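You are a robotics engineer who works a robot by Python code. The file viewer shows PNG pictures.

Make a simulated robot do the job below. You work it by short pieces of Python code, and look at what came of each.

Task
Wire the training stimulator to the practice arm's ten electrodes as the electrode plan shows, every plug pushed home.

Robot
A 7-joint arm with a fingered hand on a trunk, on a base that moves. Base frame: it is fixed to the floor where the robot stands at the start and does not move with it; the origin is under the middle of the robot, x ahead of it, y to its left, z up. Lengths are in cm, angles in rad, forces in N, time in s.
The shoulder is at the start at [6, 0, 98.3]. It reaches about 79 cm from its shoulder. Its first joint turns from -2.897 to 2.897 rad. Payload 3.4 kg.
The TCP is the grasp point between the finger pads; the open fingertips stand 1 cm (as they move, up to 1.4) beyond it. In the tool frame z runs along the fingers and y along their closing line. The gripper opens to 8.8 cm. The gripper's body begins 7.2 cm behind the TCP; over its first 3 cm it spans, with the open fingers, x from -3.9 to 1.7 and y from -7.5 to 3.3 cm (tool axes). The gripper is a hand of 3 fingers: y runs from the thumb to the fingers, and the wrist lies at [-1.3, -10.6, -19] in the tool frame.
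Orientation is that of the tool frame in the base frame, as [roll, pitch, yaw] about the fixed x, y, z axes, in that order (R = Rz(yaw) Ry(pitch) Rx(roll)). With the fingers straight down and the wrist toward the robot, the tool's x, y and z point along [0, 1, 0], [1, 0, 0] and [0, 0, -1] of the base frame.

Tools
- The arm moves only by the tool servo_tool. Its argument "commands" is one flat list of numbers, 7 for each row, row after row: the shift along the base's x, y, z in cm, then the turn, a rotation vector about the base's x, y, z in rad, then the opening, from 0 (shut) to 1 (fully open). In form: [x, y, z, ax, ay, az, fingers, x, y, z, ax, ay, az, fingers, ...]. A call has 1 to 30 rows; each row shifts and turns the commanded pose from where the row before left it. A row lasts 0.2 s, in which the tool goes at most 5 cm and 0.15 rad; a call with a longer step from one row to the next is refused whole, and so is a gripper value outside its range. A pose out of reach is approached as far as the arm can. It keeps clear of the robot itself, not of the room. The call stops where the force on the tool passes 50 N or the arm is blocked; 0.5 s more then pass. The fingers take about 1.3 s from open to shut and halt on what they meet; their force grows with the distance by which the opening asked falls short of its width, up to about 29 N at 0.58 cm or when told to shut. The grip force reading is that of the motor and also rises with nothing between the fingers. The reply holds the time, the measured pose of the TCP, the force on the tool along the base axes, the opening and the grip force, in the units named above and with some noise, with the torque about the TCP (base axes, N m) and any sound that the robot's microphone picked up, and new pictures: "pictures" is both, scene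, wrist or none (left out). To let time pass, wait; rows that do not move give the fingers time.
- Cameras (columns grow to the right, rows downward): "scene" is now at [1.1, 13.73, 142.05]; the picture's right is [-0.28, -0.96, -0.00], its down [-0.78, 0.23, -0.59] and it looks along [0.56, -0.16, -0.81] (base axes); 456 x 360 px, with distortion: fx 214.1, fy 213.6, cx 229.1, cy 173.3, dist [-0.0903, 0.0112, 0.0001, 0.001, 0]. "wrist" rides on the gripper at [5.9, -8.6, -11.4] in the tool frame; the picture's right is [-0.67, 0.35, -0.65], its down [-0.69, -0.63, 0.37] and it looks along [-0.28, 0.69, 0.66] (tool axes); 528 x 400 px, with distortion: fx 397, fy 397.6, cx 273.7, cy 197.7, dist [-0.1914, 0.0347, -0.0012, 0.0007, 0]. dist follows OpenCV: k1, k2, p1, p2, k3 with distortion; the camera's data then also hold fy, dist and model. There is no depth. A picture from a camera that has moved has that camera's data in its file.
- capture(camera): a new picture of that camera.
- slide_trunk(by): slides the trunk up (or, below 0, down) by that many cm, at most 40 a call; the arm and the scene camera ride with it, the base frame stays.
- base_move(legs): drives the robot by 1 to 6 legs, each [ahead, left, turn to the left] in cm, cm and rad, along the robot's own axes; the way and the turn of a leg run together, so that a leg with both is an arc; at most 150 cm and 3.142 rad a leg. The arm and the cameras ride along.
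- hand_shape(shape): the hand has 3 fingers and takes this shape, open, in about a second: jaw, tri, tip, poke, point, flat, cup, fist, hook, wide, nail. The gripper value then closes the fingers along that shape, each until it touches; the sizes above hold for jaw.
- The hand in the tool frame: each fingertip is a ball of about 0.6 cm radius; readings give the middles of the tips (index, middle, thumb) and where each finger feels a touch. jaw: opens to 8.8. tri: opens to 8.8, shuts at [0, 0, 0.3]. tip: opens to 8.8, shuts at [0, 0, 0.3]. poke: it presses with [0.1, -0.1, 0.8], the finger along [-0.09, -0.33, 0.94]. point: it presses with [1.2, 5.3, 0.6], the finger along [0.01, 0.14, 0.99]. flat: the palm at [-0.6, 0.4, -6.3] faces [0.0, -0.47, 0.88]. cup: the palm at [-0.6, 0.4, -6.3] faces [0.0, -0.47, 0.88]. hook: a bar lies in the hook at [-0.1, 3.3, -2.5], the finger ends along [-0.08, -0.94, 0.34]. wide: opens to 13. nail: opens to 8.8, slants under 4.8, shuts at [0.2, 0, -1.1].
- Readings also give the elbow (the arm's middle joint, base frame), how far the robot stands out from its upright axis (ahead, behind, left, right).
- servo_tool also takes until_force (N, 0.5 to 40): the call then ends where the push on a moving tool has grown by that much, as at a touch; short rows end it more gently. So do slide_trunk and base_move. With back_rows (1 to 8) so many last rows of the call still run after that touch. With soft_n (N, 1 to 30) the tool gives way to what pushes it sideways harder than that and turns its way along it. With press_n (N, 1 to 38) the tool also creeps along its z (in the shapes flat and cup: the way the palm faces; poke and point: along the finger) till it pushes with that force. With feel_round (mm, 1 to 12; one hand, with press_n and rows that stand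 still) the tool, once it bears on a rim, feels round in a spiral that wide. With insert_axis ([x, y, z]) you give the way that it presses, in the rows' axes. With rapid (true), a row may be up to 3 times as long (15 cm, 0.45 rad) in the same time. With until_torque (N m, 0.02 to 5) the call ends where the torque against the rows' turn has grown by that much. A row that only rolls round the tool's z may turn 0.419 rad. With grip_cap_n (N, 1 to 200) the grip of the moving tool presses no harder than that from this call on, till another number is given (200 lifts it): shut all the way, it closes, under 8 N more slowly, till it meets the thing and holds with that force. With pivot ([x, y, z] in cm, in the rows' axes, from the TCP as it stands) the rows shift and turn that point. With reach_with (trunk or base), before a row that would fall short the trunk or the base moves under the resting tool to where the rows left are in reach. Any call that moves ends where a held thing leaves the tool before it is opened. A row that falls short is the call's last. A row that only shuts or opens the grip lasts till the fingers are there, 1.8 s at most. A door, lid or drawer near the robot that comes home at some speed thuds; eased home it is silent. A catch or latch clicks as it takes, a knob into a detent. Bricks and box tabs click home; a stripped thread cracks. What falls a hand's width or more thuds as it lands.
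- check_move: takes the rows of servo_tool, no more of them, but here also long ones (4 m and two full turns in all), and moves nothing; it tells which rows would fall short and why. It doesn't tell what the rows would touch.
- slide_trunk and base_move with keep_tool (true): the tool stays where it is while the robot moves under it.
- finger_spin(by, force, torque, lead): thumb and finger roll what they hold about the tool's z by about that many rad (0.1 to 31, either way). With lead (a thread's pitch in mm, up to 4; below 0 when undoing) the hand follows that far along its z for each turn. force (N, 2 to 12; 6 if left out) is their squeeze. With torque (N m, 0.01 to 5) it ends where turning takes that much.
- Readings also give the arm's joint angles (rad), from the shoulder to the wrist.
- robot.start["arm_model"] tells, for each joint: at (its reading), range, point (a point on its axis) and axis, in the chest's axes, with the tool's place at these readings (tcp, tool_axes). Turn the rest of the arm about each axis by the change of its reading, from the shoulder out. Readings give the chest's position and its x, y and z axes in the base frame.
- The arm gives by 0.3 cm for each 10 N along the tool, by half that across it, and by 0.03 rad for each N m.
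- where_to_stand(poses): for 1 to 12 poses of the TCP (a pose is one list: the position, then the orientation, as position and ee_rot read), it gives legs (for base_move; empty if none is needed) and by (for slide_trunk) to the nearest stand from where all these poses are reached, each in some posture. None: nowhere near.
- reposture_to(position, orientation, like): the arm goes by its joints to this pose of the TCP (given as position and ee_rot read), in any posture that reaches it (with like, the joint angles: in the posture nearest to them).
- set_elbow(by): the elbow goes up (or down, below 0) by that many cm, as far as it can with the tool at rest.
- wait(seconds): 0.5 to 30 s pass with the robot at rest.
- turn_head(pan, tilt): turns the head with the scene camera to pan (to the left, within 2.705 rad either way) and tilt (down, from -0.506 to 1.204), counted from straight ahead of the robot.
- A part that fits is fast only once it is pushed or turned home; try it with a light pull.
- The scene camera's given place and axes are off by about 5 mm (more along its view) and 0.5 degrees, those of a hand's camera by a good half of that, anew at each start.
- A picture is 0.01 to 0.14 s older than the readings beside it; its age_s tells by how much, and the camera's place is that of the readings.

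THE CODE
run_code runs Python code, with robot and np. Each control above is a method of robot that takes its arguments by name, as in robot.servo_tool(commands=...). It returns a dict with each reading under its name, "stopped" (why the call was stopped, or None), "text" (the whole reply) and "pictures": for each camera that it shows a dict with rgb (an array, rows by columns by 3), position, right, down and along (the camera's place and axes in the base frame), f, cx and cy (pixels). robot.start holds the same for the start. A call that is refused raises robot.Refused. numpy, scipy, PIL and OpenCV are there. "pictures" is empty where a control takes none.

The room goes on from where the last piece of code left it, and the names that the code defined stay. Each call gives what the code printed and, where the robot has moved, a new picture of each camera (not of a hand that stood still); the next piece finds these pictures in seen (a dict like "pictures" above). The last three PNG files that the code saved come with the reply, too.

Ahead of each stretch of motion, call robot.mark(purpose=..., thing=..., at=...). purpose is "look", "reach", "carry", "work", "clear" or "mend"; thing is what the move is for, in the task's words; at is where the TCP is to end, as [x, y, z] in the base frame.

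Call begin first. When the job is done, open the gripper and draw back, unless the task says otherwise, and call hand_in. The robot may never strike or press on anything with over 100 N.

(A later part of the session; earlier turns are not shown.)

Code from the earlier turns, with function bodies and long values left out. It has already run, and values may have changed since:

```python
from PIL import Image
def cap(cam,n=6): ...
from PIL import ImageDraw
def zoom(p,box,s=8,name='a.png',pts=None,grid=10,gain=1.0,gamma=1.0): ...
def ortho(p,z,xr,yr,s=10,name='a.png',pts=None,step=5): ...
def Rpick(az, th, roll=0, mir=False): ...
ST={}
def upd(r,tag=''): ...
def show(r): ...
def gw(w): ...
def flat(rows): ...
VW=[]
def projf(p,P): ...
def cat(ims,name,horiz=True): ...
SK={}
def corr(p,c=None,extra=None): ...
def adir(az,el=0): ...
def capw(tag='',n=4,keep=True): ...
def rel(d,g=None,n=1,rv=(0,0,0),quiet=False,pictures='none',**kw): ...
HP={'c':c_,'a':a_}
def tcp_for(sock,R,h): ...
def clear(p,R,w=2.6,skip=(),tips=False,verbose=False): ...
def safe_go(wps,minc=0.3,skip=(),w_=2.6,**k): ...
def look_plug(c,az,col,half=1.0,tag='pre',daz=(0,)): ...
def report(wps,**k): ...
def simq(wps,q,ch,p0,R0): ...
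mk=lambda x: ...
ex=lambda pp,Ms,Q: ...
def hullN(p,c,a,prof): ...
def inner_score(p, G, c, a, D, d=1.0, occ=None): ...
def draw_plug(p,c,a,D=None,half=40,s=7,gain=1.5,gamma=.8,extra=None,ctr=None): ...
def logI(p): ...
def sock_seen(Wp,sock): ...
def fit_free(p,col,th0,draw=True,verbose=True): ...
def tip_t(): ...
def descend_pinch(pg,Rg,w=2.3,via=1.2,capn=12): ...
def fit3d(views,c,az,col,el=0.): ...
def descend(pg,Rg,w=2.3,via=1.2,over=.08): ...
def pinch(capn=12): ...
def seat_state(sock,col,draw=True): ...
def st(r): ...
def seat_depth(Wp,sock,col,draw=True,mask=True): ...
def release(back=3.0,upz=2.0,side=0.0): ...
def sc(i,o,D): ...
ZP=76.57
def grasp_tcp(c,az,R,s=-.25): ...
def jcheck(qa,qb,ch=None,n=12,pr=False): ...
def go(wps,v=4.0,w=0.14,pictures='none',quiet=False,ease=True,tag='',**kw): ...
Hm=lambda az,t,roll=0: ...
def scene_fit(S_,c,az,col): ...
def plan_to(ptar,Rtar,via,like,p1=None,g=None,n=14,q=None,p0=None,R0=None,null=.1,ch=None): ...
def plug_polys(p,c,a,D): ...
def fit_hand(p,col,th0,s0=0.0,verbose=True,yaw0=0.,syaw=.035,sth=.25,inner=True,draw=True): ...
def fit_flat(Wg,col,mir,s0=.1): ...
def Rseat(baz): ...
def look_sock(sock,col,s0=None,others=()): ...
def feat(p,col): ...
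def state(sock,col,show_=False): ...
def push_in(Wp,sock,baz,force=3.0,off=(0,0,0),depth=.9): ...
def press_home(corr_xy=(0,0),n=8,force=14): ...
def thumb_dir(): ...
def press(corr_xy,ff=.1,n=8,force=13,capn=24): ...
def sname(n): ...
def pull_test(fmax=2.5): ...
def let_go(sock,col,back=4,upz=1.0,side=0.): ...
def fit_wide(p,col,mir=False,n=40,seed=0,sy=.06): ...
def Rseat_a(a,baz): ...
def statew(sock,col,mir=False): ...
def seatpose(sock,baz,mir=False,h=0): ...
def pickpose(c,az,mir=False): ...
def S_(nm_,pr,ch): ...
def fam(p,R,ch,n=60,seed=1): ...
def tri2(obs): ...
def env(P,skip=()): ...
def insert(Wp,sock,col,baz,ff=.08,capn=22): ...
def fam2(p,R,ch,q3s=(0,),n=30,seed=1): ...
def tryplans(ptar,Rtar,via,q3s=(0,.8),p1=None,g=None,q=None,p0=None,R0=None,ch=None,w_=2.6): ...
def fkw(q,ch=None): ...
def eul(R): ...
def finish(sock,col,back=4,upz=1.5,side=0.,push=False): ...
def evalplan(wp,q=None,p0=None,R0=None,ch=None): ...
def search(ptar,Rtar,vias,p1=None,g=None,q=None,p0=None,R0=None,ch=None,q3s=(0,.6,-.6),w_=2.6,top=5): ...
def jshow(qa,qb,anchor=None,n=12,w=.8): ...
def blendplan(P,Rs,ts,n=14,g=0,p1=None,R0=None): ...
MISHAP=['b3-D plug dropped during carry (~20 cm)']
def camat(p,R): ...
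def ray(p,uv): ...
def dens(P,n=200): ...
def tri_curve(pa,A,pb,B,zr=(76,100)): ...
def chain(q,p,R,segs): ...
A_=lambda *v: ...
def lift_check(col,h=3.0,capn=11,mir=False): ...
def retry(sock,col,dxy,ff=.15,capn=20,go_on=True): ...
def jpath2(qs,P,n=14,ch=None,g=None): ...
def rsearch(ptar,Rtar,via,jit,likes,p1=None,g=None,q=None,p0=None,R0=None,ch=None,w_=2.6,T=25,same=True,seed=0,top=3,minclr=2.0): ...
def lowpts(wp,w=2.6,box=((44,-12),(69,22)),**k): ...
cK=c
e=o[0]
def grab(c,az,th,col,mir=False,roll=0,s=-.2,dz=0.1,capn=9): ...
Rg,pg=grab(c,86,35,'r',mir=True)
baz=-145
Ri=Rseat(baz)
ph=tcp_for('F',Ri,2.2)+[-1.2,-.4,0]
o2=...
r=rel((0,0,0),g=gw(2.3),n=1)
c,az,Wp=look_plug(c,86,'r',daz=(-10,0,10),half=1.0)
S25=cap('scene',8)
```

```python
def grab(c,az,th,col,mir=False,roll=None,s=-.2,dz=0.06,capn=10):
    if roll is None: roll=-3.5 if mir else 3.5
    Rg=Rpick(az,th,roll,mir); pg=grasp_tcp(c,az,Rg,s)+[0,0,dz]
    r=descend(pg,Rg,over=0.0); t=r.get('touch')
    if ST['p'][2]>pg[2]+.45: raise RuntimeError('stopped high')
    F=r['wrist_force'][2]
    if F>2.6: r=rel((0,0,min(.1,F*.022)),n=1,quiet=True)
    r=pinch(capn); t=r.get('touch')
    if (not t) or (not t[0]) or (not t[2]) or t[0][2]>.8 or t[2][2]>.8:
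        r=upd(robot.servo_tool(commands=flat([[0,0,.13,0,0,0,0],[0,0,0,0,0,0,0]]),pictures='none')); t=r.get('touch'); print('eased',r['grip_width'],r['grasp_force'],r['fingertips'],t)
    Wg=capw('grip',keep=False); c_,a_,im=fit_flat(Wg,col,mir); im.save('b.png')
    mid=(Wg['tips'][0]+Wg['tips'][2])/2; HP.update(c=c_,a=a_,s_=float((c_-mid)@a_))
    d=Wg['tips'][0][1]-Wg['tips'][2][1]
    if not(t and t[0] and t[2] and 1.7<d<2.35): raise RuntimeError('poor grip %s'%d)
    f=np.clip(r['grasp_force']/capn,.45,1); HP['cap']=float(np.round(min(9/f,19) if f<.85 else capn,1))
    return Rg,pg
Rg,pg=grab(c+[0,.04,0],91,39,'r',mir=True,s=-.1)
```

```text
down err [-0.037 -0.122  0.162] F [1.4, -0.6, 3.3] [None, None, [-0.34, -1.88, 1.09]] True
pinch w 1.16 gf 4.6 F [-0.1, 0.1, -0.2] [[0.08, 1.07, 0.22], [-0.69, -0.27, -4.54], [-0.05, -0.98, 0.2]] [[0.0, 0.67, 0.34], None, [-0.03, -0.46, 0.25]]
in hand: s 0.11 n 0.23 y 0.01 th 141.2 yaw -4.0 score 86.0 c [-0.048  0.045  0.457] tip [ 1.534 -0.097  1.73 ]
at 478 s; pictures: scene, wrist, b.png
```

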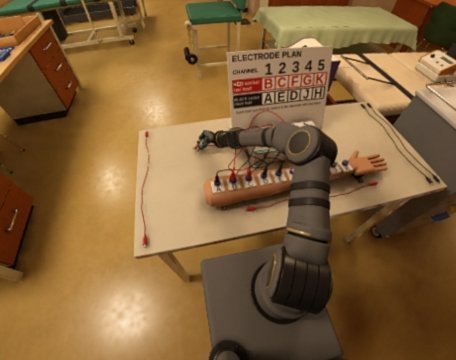

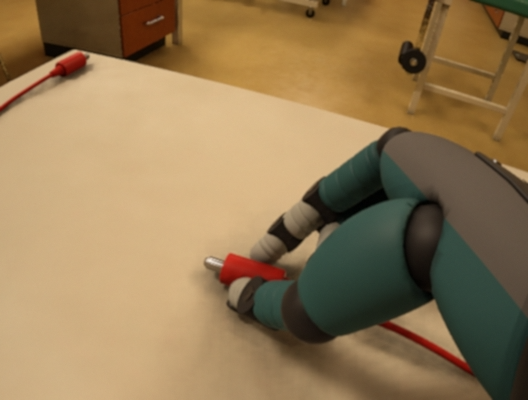

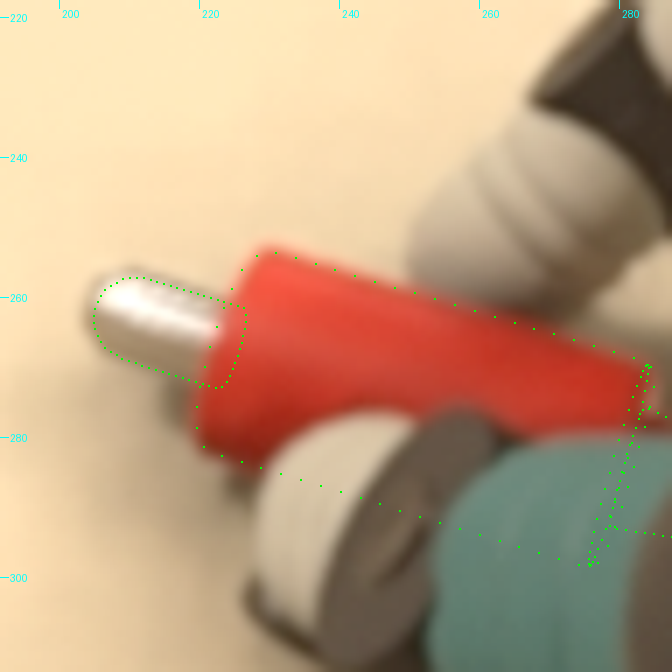

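```python
r=upd(robot.servo_tool(commands=flat([[0,0,-.12,0,0,0,0],[0,0,-.12,0,0,0,0],[0,0,0,0,0,0,0]]),pictures='none')); print(r['wrist_force'],r['grasp_force'],r['fingertips'],r.get('touch'))
Wg=capw('grip',keep=False); c_,a_,im=fit_flat(Wg,'r',True); im.save('b.png')
```

```text
[-0.1, -0.9, 3.6] 9.7 [[0.03, 1.05, 0.33], [-0.73, -0.19, -4.89], [0.04, -1.03, 0.22]] [[0.16, 0.67, 0.2], None, [0.02, -0.75, 0.36]]
in hand: s 0.09 n 0.11 y 0.01 th 141.2 yaw -2.9 score 84.9 c [0.032 0.016 0.416] tip [ 1.616 -0.086  1.69 ]
at 479 s; pictures: scene, wrist, b.png
```

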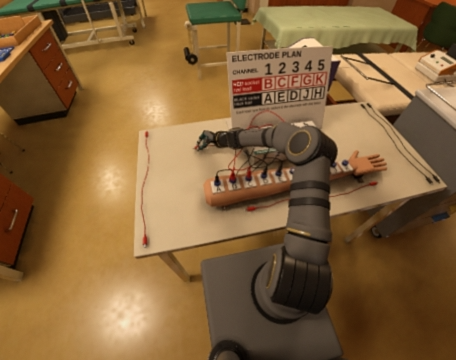

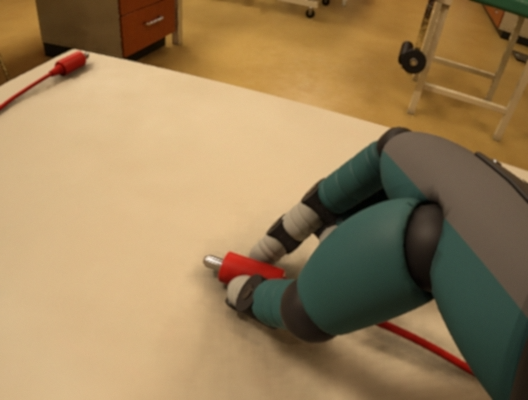

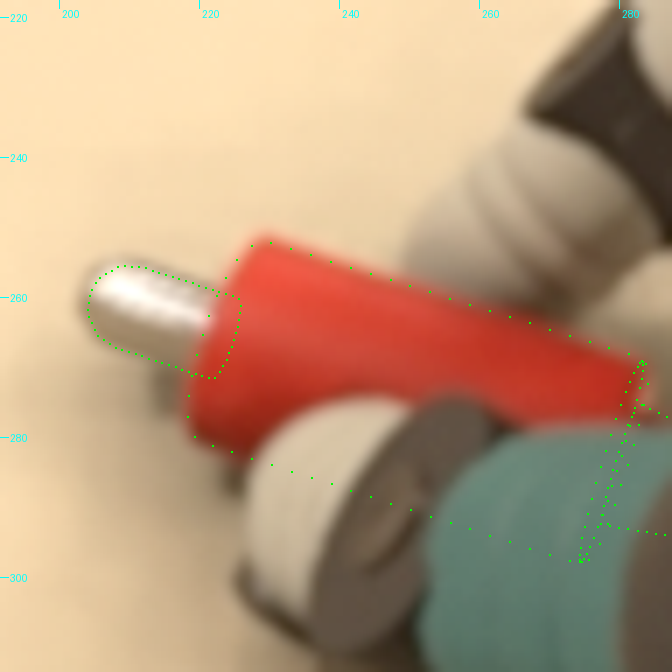

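```python
mid=(Wg['tips'][0]+Wg['tips'][2])/2; HP.update(c=c_,a=a_,s_=float((c_-mid)@a_))
r=lift_check('r',h=3,capn=10)
if not r['stopped']:
    Wg=capw('grip',keep=False); fit_hand(Wg,'r',np.radians(141),yaw0=np.arcsin(HP['a'][1]),syaw=.02)
    baz=-145; Ri=Rseat(baz); ph=tcp_for('F',Ri,2.2)+[-1.2,-.4,0]
    o2=rsearch(ph,Ri,[[68,21,94],[55,5,107.5],[44.5,-4,98]],np.array([[1,1,1],[2,2,1],[1,1,1]]),[[.88,.6,0,1.7,.8,1.6,2.6]],g=0,w_=.8,T=12,top=2)
```

```text
lifted gf 4.5 w 0.81 [[0.17, 1.09, 0.3], [-0.75, -0.21, -4.73], [0.05, -0.99, 0.29]] [[-0.09, 0.66, 0.45], None, [0.09, -0.65, 0.33]] None
in hand: s 0.06 n 0.39 y 0.01 th 143.9 yaw -3.2 score 79.9 c [-0.066  0.054  0.645] tip [ 1.577 -0.06   1.842]
rows 32 err 0.000 m 0.30 dq 0.08 minq2 0.14 [0.94 0.57 0.05 1.69 0.72 1.71 2.71] (3.7, 32, 'pads', 'thb') [[69.0, 21.0, 93.0], [56.0, 5.0, 107.0], [44.0, -4.0, 98.0]]
rows 32 err 0.000 m 0.29 dq 0.08 minq2 0.10 [0.91 0.57 0.03 1.69 0.73 1.72 2.7 ] (3.7, 32, 'pads', 'thb') [[68.0, 21.0, 94.0], [56.0, 5.0, 107.0], [44.0, -4.0, 98.0]]
at 480 s; pictures: scene, wrist
```

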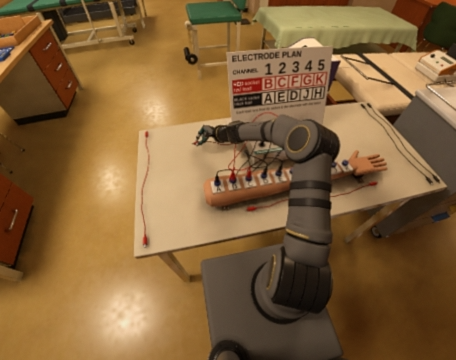

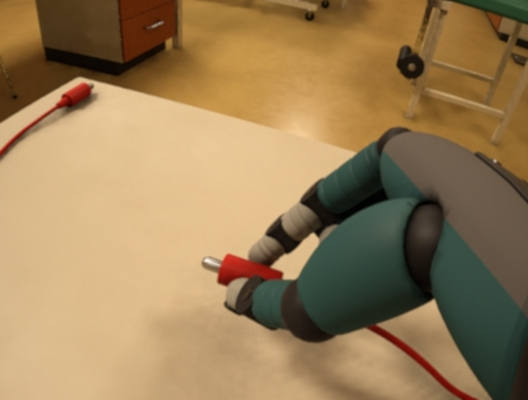

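```python
ims=[]
for t in ('Chover','Ehover','Dhover'):
    for v in VW:
        if v.get('tag')==t: vv=v
    print(t,vv['tips'][[0,2]].round(2).tolist()); ims.append(zoom(vv,[190,225,300,320],4.5,None,gain=1.6,gamma=.7))
print(Wg['tips'][[0,2]].round(2).tolist()); ims.append(zoom(Wg,[190,225,300,320],4.5,None,gain=1.2,gamma=.8))
cat([cat(ims[:2],None),cat(ims[2:],None)],'a.png',False)
```

```text
Chover [[0.12, 0.86, 0.28], [0.13, -1.18, 0.25]]
Ehover [[0.13, 0.81, 0.42], [-0.08, -1.14, 0.15]]
Dhover [[0.26, 0.71, 0.26], [0.07, -1.17, 0.13]]
[[0.17, 1.09, 0.3], [0.05, -0.99, 0.29]]
at 480 s; pictures: a.png
```

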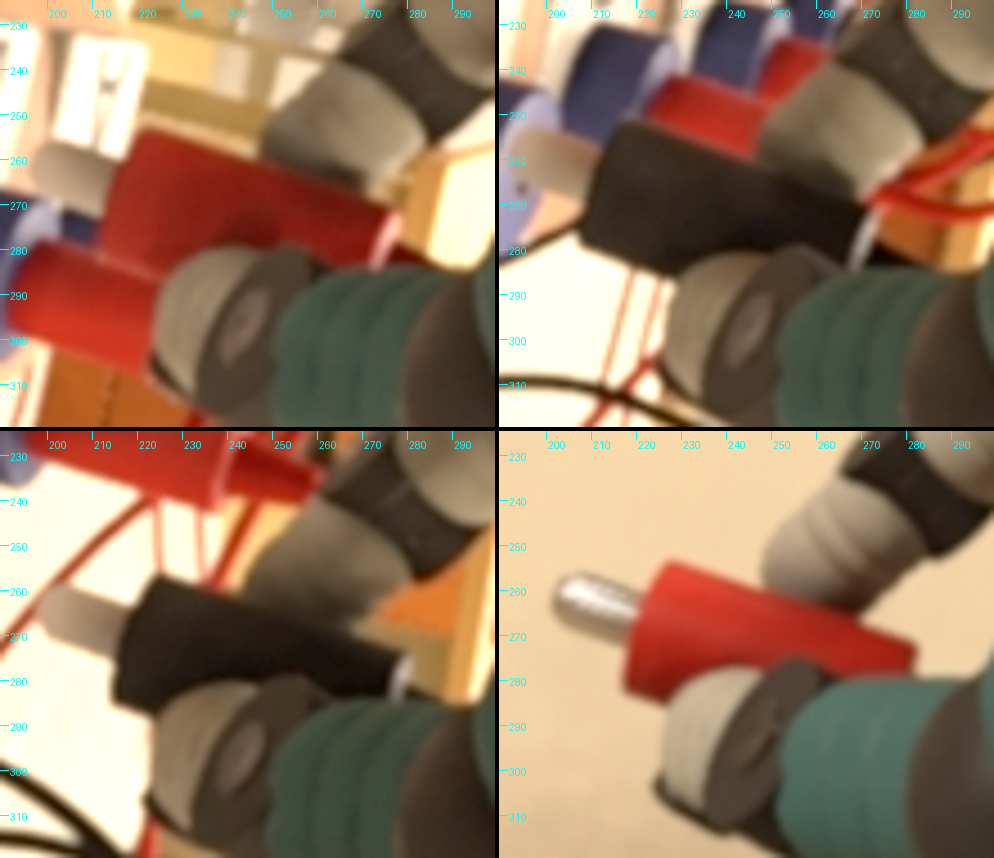

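```python
z0=ST['p'][2]
r=upd(robot.servo_tool(commands=flat([[0,0,-1.3,0,0,0,0],[0,0,-1.1,0,0,0,0],[0,0,-.3,0,0,0,0]]),pictures='none'))
r=upd(robot.servo_tool(commands=flat([[0,0,-.15,0,0,0,0]]*5),pictures='none',until_force=7,grip_cap_n=3)); print(ST['p'][2]-z0,r['stopped'],r['wrist_force'],r['grasp_force'],r['fingertips'],r.get('touch'))
Wg=capw('grip',keep=False); c_,a_,im=fit_flat(Wg,'r',True); im.save('b.png')
```

```text
-2.7850593971161857 stopped in row 5: the force on the tool changed by as much as was asked; the commanded pose now lies on the row's line, as far along as the tool got [-0.6, 0.4, 2.6] 3.3 [[-0.01, 1.08, 0.3], [-0.62, -0.24, -4.56], [0.22, -1.02, 0.17]] [[0.17, 0.78, 0.24], None, [0.0, -0.76, 0.48]]
in hand: s 0.13 n 0.17 y 0.01 th 141.0 yaw -2.3 score 86.8 c [0.101 0.037 0.446] tip [ 1.683 -0.044  1.725]
at 483 s; pictures: scene, wrist, b.png
```

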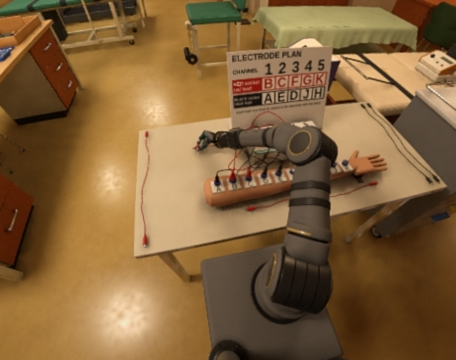

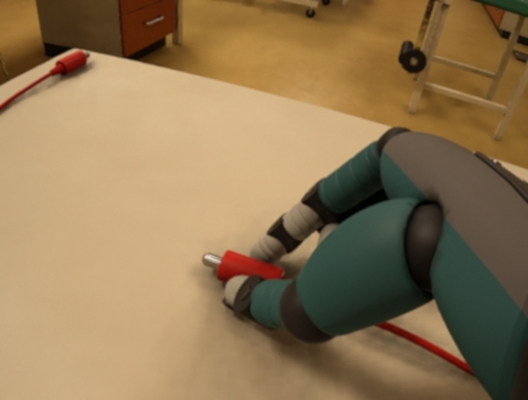

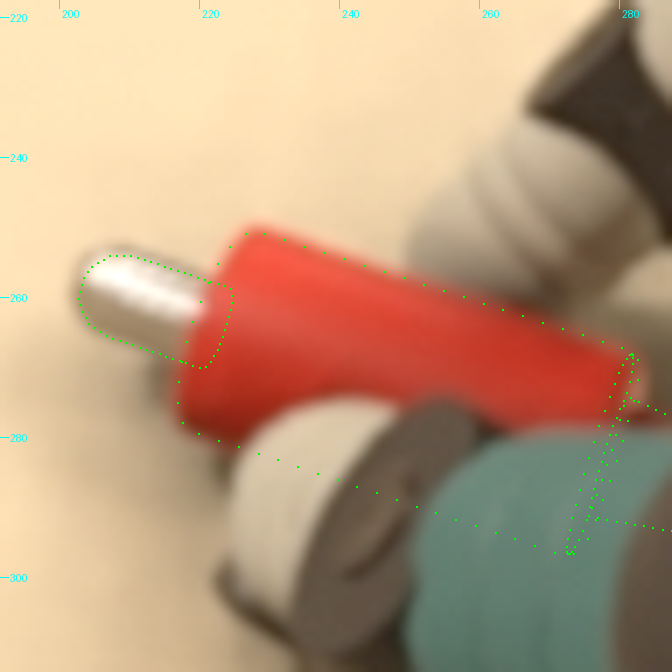

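```python
a=adir(np.radians(91)); piv=ST['R']@np.array([.1,-1.05,.2]); w=a*np.radians(3)
r=upd(robot.servo_tool(commands=flat([[0,0,0,*w,0],[0,0,0,*w,0],[0,0,0,0,0,0,0]]),pictures='none',pivot=piv.tolist())); print(ST['R'][2,1],r['wrist_force'],r['grasp_force'],r['fingertips'],r.get('touch'))
r=upd(robot.servo_tool(commands=flat([[0,0,0,0,0,0,0]]*2),pictures='none',grip_cap_n=9)); print(r['wrist_force'],r['grasp_force'],r['fingertips'],r.get('touch'))
Wg=capw('grip',keep=False); c_,a_,im=fit_flat(Wg,'r',True); mid=(Wg['tips'][0]+Wg['tips'][2])/2; HP.update(c=c_,a=a_,s_=float((c_-mid)@a_))
r=lift_check('r',h=3,capn=9)
Wg=capw('grip',keep=False); c_,a_,im=fit_hand(Wg,'r',np.radians(141),yaw0=np.arcsin(HP['a'][1]),syaw=.02)
cat([ims[3],zoom(Wg,[190,225,300,320],4.5,None,gain=1.2,gamma=.8)],'a.png')
```

```text
-0.0399692177288794 [0.1, -0.2, 5.2] 2.7 [[-0.01, 1.08, 0.3], [-0.62, -0.24, -4.56], [0.12, -1.13, 0.18]] [[-0.19, 1.0, 0.73], None, [0.11, -0.57, 0.16]]
[0.5, -0.4, 4.7] 9.2 [[0.11, 0.95, 0.29], [-0.73, -0.24, -4.79], [0.11, -1.06, 0.23]] [[-0.08, 0.76, 0.38], None, [-0.04, -0.6, 0.27]]
in hand: s 0.05 n 0.07 y 0.01 th 141.0 yaw -4.8 score 89.8 c [ 0.107 -0.049  0.351] tip [ 1.683 -0.22   1.626]
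lifted gf 3.8 w 0.94 [[-0.05, 1.1, 0.25], [-0.71, -0.25, -4.69], [-0.01, -1.08, 0.31]] [[0.07, 0.71, 0.26], None, [-0.03, -0.55, 0.28]] None
in hand: s 0.17 n 0.18 y 0.02 th 145.4 yaw -5.0 score 84.4 c [0.003 0.018 0.522] tip [ 1.672 -0.159  1.673]
at 486 s; pictures: scene, wrist, a.png
```

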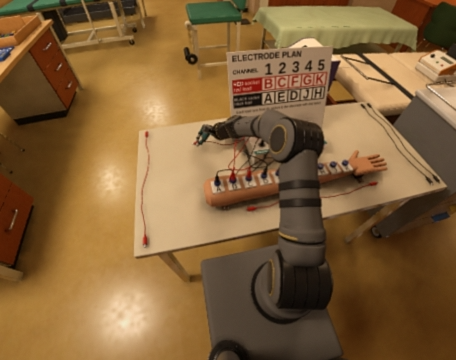

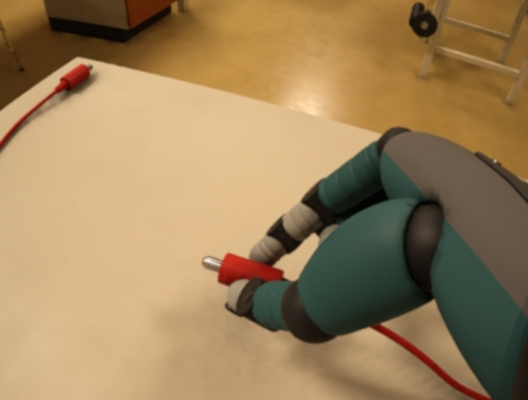

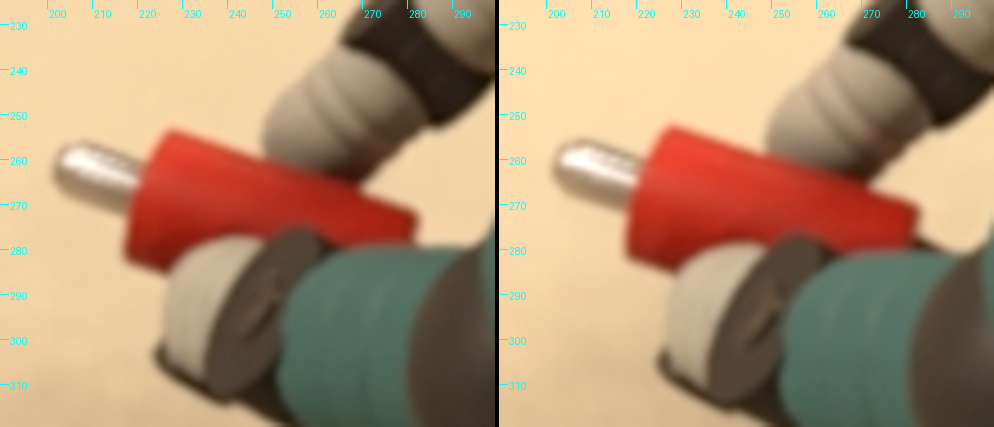

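```python
HP.update(c=c_,a=a_,s_=.17)
baz=-145; Ri=Rseat(baz); ph=tcp_for('F',Ri,2.2)+[-1.0,-.4,0]
o2=rsearch(ph,Ri,[[68,21,94],[55,5,107],[44.5,-4,98]],np.array([[1,1,1],[2,2,1],[1,1,1]]),[[.88,.6,0,1.7,.8,1.6,2.6]],g=0,w_=.8,T=12,top=1)
robot.mark(purpose='carry',thing='red lead of channel 3 to electrode F',at=list(ph))
r=safe_go(o2[0]['wp'],w_=.8,grip_cap_n=14); print(r['fingertips'],r.get('touch'))
Wp=look_sock('F','r',others=('G',))
S26=cap('scene',6); zoom(S26,[190,100,350,240],7,'b.png')
```

```text
rows 33 err 0.000 m 0.27 dq 0.08 minq2 0.14 [1.   0.62 0.11 1.67 0.74 1.74 2.68] (3.7, 33, 'pads', 'thb') [[68.0, 21.0, 94.0], [57.0, 5.0, 107.0], [44.0, -4.0, 98.0]]
33 every row is in reach
clearance [(3.7, 33, 'pads', 'thb'), (3.8, 32, 'plugs', 'idx'), (3.9, 31, 'plugs', 'idx')]
t 492.4 rows 30 stop None p [44.27, -7.23, 89.52] err [-0.09 -0.12  0.25] [-0.002 -0.001  0.001] F [-0.6, 0.2, 0.5] w 0.74 gf 5.8 q [0.96 0.61 0.06 1.66 0.76 1.76 2.67] 
[[0.05, 1.06, 0.32], [-0.77, -0.07, -5.01], [0.08, -1.13, 0.33]] [[0.07, 0.68, 0.42], None, [0.13, -0.59, 0.31]]
in hand: s 0.10 n 0.17 y 0.01 th 148.3 yaw -4.9 score 71.2 c [ 0.064 -0.033  0.52 ] tip [ 1.788 -0.208  1.587]
F [0.043 0.014 0.   ]
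G [0.046 0.008 0.   ]
axis [-0.04  -0.03  -0.999]
at 492 s; pictures: scene, wrist, a.png, b.png
```

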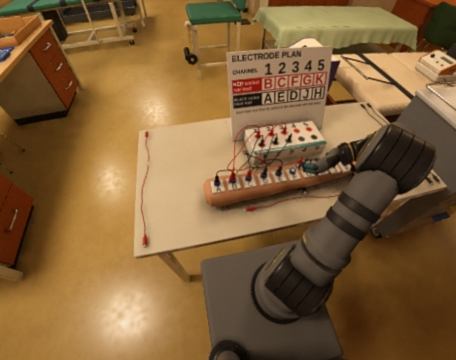

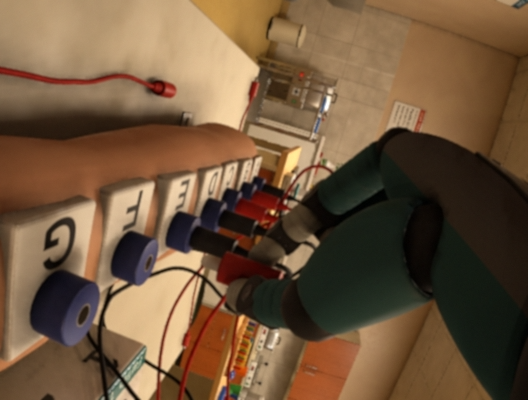

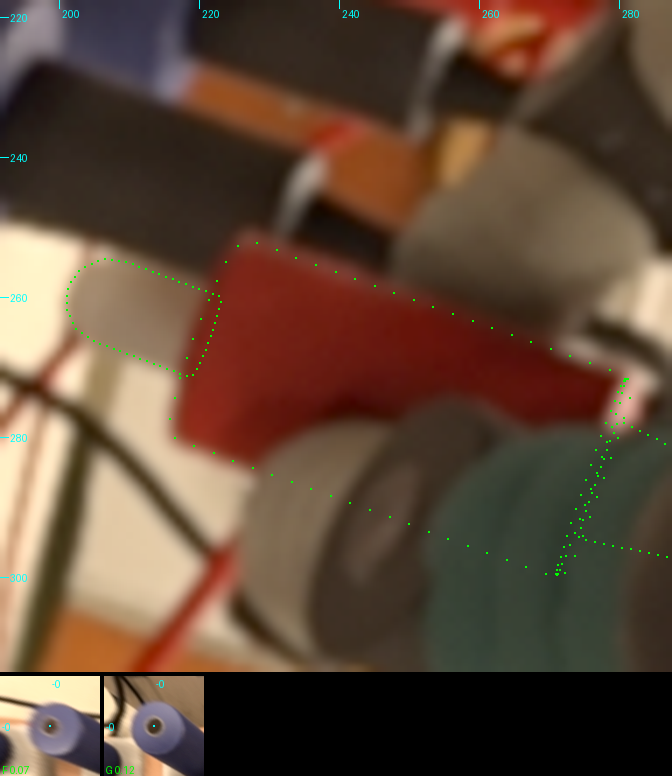

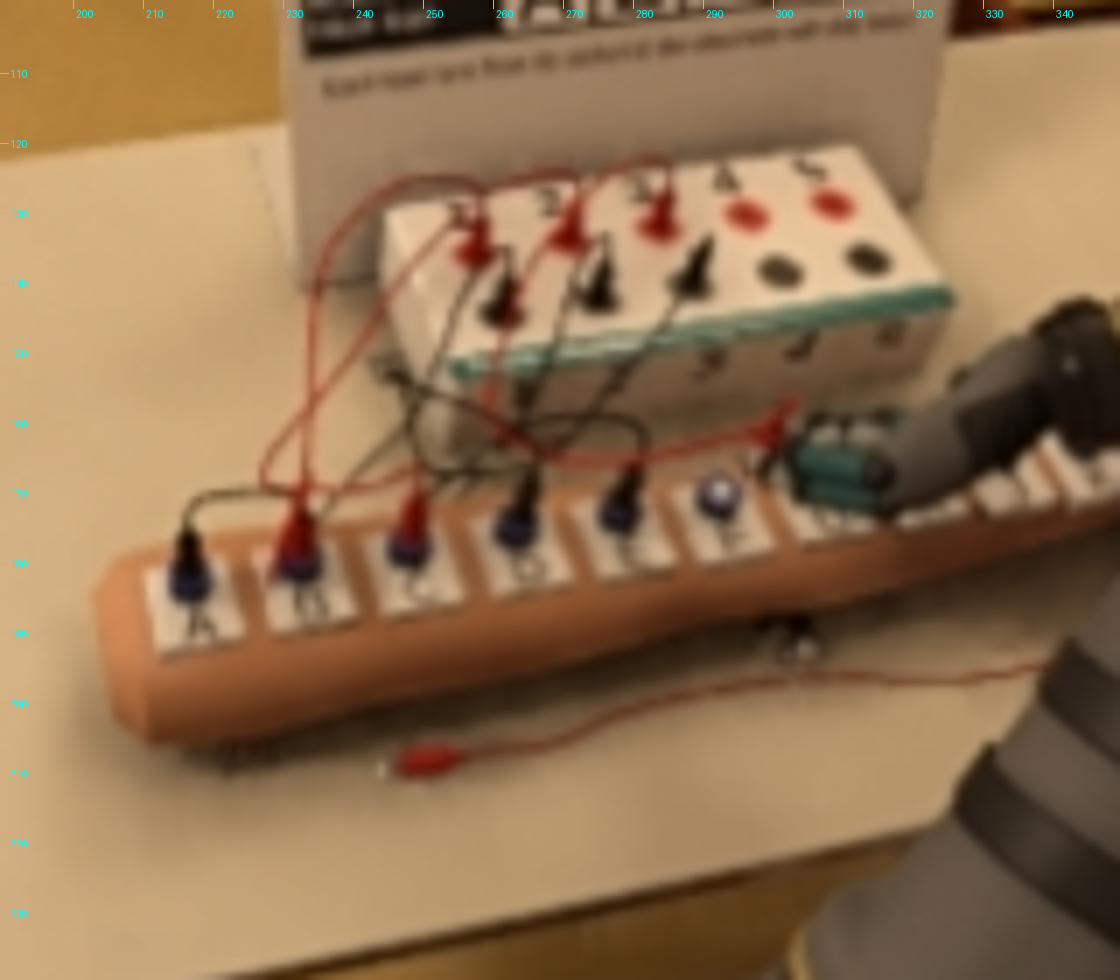

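```python
Ri=Rseat(baz); cl=clear(tcp_for('F',Ri,-1.1),Ri,2.6,verbose=True); print(cl,(tcp_for('F',Ri,-1.1)+Ri@[5.9,-8.6,-11.4]).round(1))
if cl[0][0]>.2:
    ok,s=insert(Wp,'F','r',baz,ff=.15,capn=20); print(ok)
```

```text
[(0.5, 'pads', 'thb'), (2.0, 'parm', 'thb'), (2.7, 'plugs', 'idx')] [ 39.8 -21.1  86.2]
touch: stopped in row 8:  
  pin [0.19 0.09 0.11] rear [-0.13 -0.07] s 0.08 th 142 yaw -6 dTCP [ 0.05 -0.05  0.01] F [-0.6, 0.6, 1.6] gf 9.2 thumb x -0.07 
NOT IN MOUTH
False
at 495 s; pictures: scene, wrist, a.png
```

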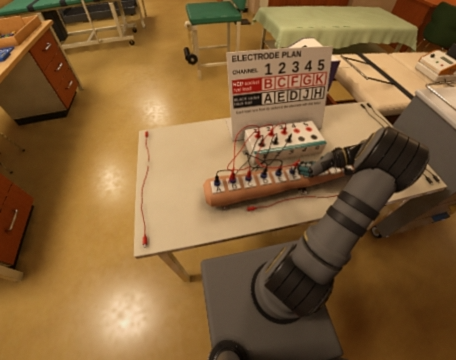

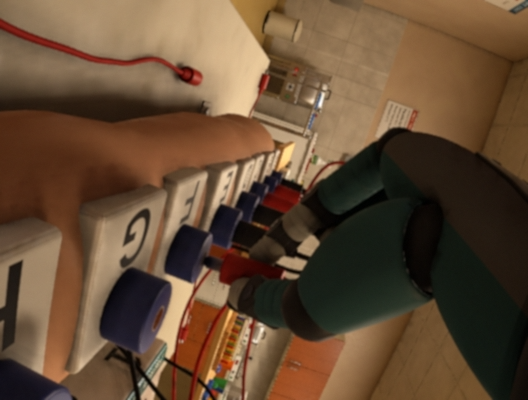

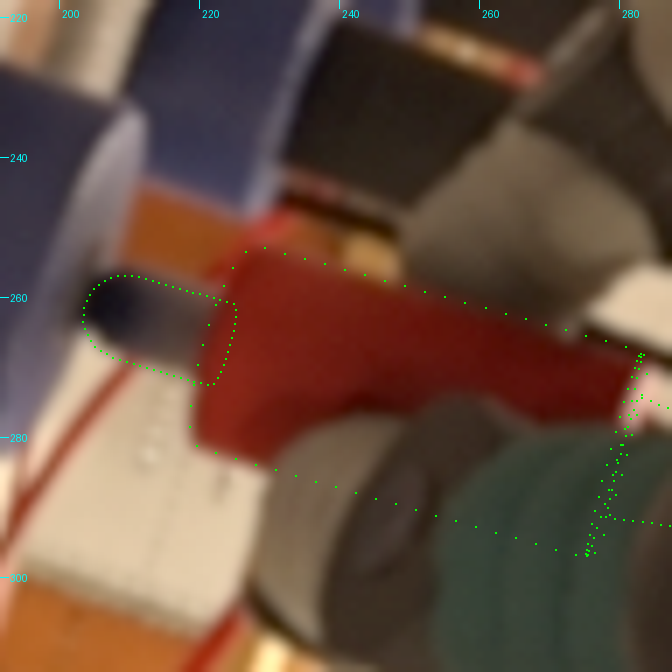

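```python
ok,s=retry('F','r',[-.2,-.06]); print(ok)
```

```text
stopped in row 5: the force on the tool changed by as much as was asked; the commanded pose now lies on the row's line, as far along as the tool got None
  pin [-0.26  0.1   0.15] rear [-0.43 -0.07] s 0.15 th 144 yaw -4 dTCP [-0.33 -0.    0.05] F [-0.4, 0.2, 1.0] gf 9.4 thumb x -0.09 
NOT IN MOUTH
False
at 498 s; pictures: scene, wrist, a.png
```

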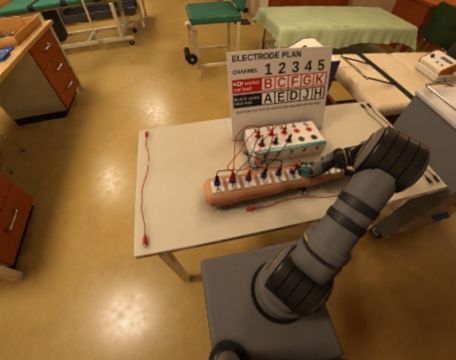

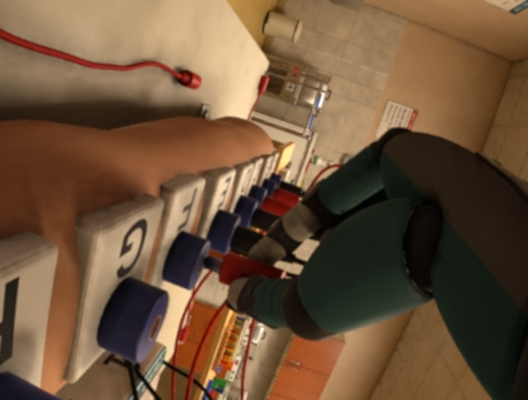

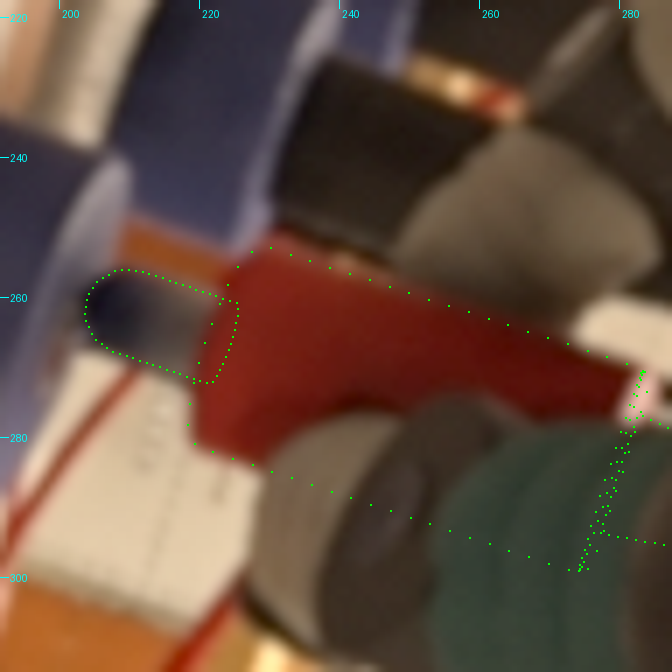

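```python
W5=capw('x',16,keep=False); q=corr(W5)
S26=cap('scene',24)
im=zoom(q,[180,230,235,295],14,None,gain=2.6,gamma=.7,grid=0); d=ImageDraw.Draw(im)
for rr_,colr in ((1.05,(0,255,0)),(.27,(255,255,0))):
    for u in projf(q,np.array([SK['F']+[rr_*np.cos(t),rr_*np.sin(t),0] for t in np.linspace(0,6.28,40)])): x,y=(u+.5-[180,230])*14; d.ellipse([x-1,y-1,x+1,y+1],fill=colr)
uv=projf(corr(S26),SK['F'])[0]; print(uv)
b=[int(uv[0]-10),int(uv[1]-14),int(uv[0]+14),int(uv[1]+10)]; im2=zoom(S26,b,36,None,gain=1.2,gamma=.9,grid=0); d=ImageDraw.Draw(im2)
for rr_,colr in ((1.05,(0,255,0)),(.27,(255,255,0))):
    for u in projf(corr(S26),np.array([SK['F']+[rr_*np.cos(t),rr_*np.sin(t),0] for t in np.linspace(0,6.28,40)])): x,y=(u+.5-b[:2])*36; d.ellipse([x-1,y-1,x+1,y+1],fill=colr)
cat([im,im2],'a.png'); print(q['position']-SK['F'])
```

```text
[292.412 169.363]
[ -6.273 -14.874   2.654]
at 498 s; pictures: a.png
```

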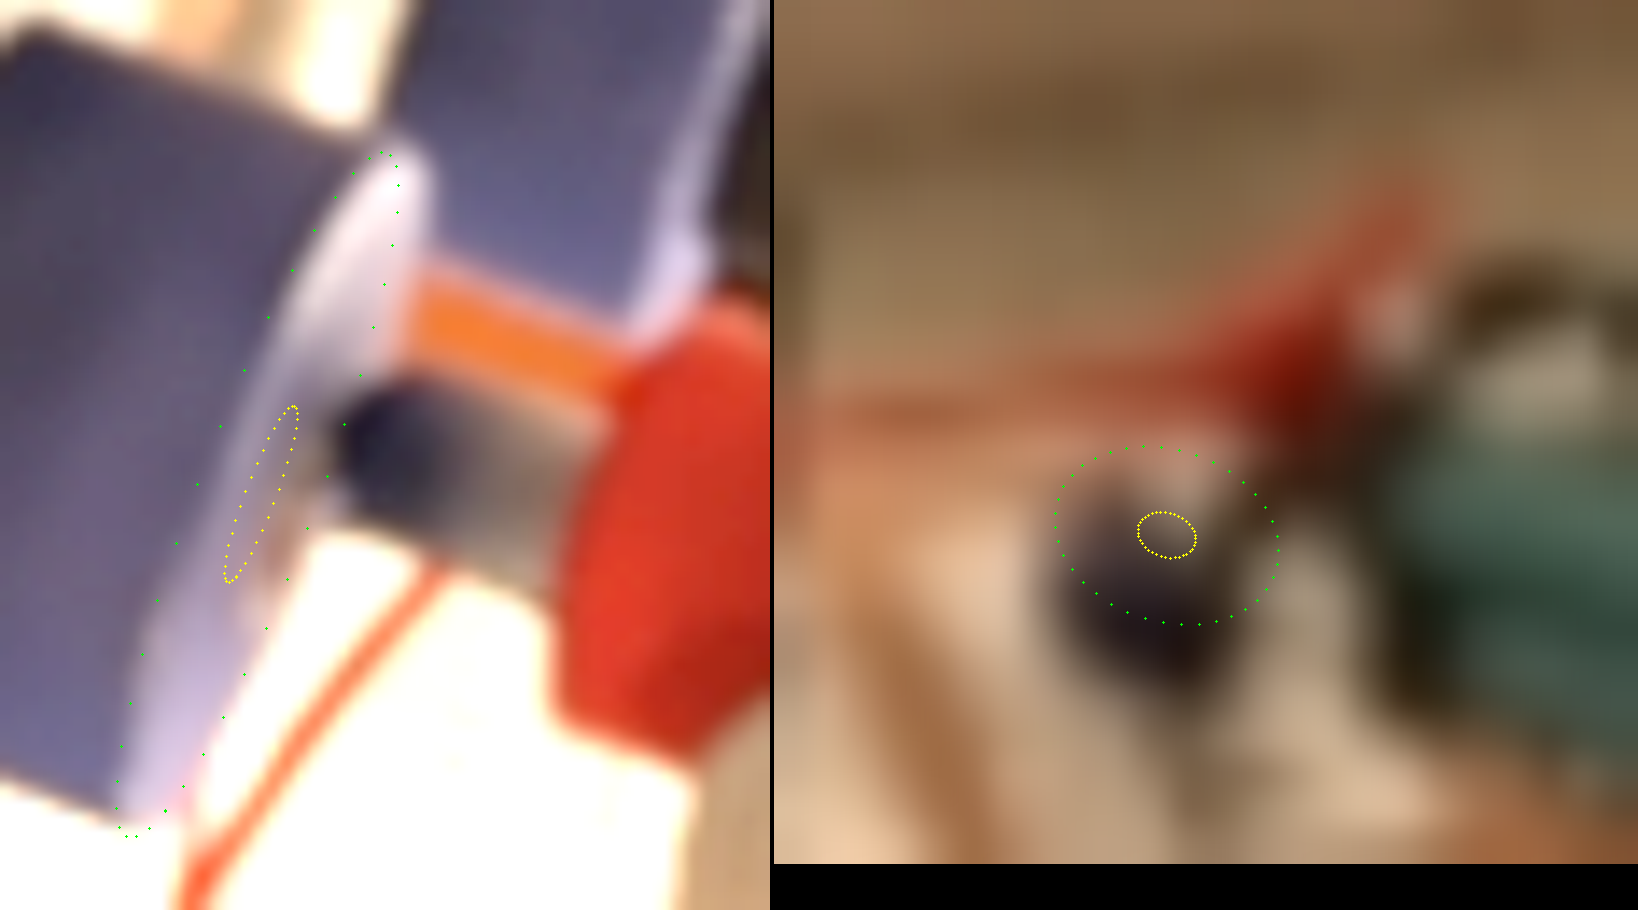

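```python
r=upd(robot.servo_tool(commands=flat([[.17,-.1,.1,0,0,0,0],[0,0,0,0,0,0,0]]),pictures='none'))
s=state('F','r'); s['im'].save('b.png')
r=upd(robot.servo_tool(commands=flat([[0,0,-.15,0,0,0,0]]*6),pictures='none',until_force=3.5)); print(r['stopped'],r.get('heard'))
s=state('F','r'); s['im'].save('a.png')
```

```text
pin [-0.09 -0.03  0.04] rear [-0.2  -0.13] s 0.16 th 146 yaw -5 dTCP [-0.06 -0.09  0.04] F [0.1, -0.8, 0.1] gf 5.8 thumb x 0.14 
stopped in row 6: the force on the tool changed by as much as was asked; the commanded pose now lies on the row's line, as far along as the tool got None
  pin [-0.05 -0.18 -0.15] rear [-0.25 -0.26] s 0.12 th 144 yaw -6 dTCP [-0.06 -0.16 -0.27] F [0.7, -1.0, -0.2] gf 13.5 thumb x -0.03
at 500 s; pictures: scene, wrist, b.png, a.png
```

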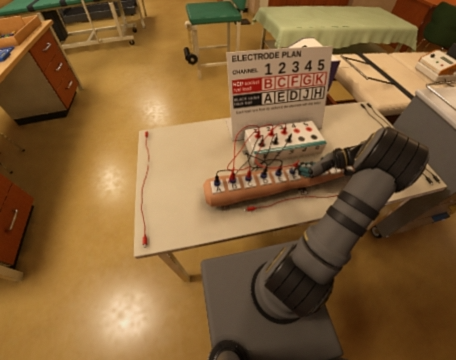

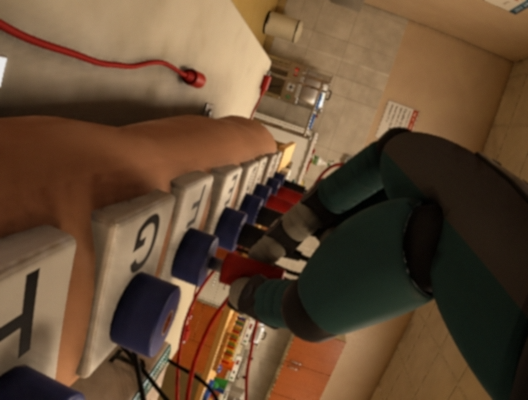

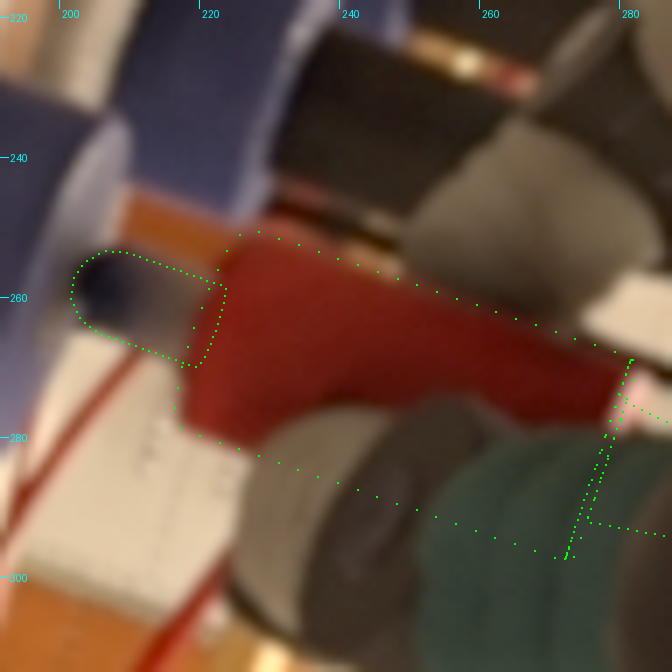

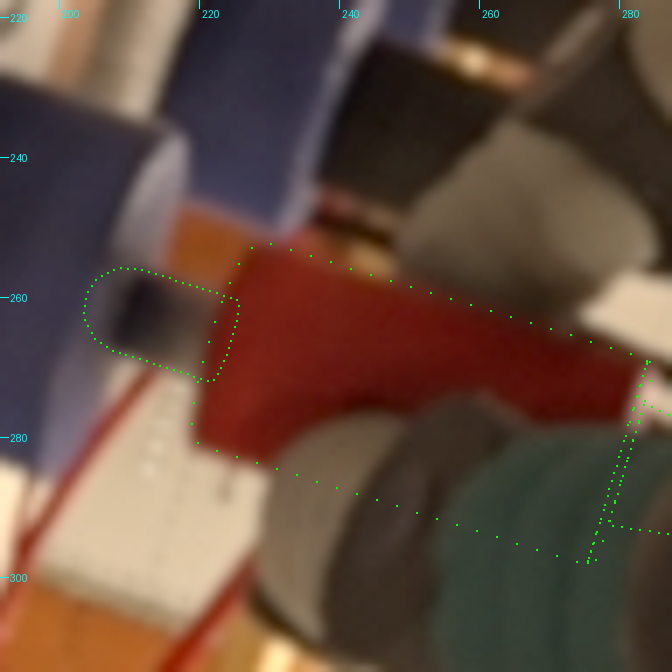

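```python
r=press([.13,.08],ff=.15,capn=20); s=state('F','r'); s['im'].save('a.png')
```

```text
press: no stop snap
  pin [ 0.09 -0.01 -0.78] rear [-0.03 -0.06] s -0.08 th 146 yaw -5 dTCP [ 0.11 -0.16 -1.12] F [-1.5, 0.7, 12.5] gf 20.5 thumb x -0.14 snap
at 502 s; pictures: scene, wrist, a.png
```

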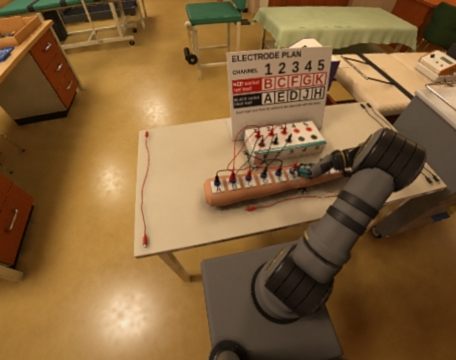

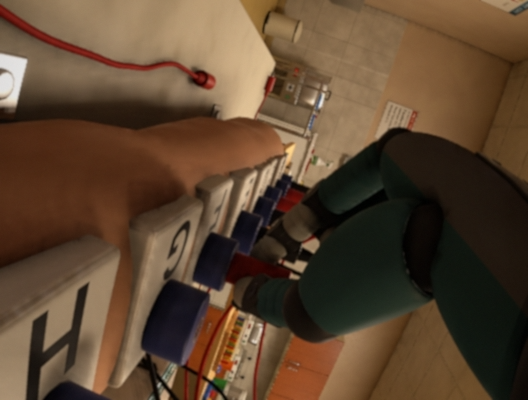

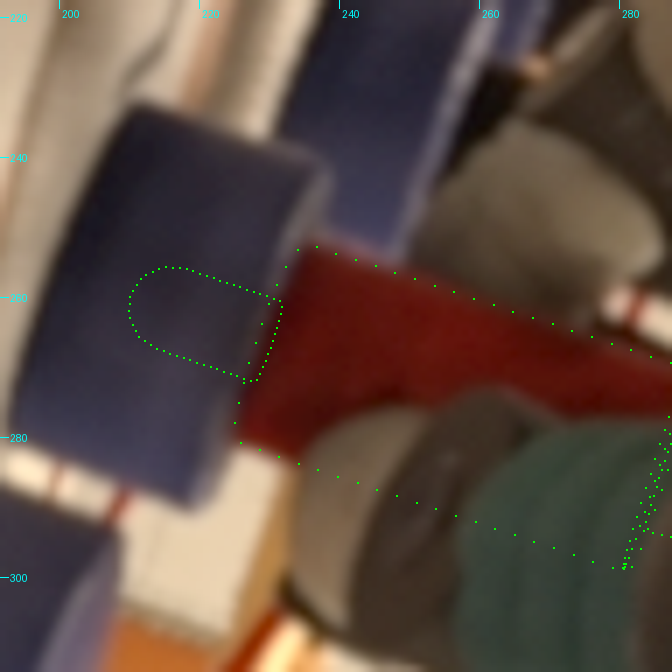

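```python
W=finish('F','r',back=4,upz=1.8)
S27=cap('scene',8); ortho(corr(S27),ZP,(25,95),(-30,55),11,'b.png',step=5)
print(ST['p'],ST['q'],ST['ch'])
```

```text
pull [-2.8] dTCP [ 0.17 -0.19 -0.91] 
F gap 0.00 score 20.9
released [42.93, -8.94, 90.08] [-0.3, -0.7, 1.1] None None
F gap 0.04 score 36.6
[42.99  -8.914 90.094] [0.993 0.637 0.024 1.627 0.754 1.829 2.615] [ 5.91   9.41  98.66   0.002]
at 505 s; pictures: scene, wrist, a.png, b.png
```

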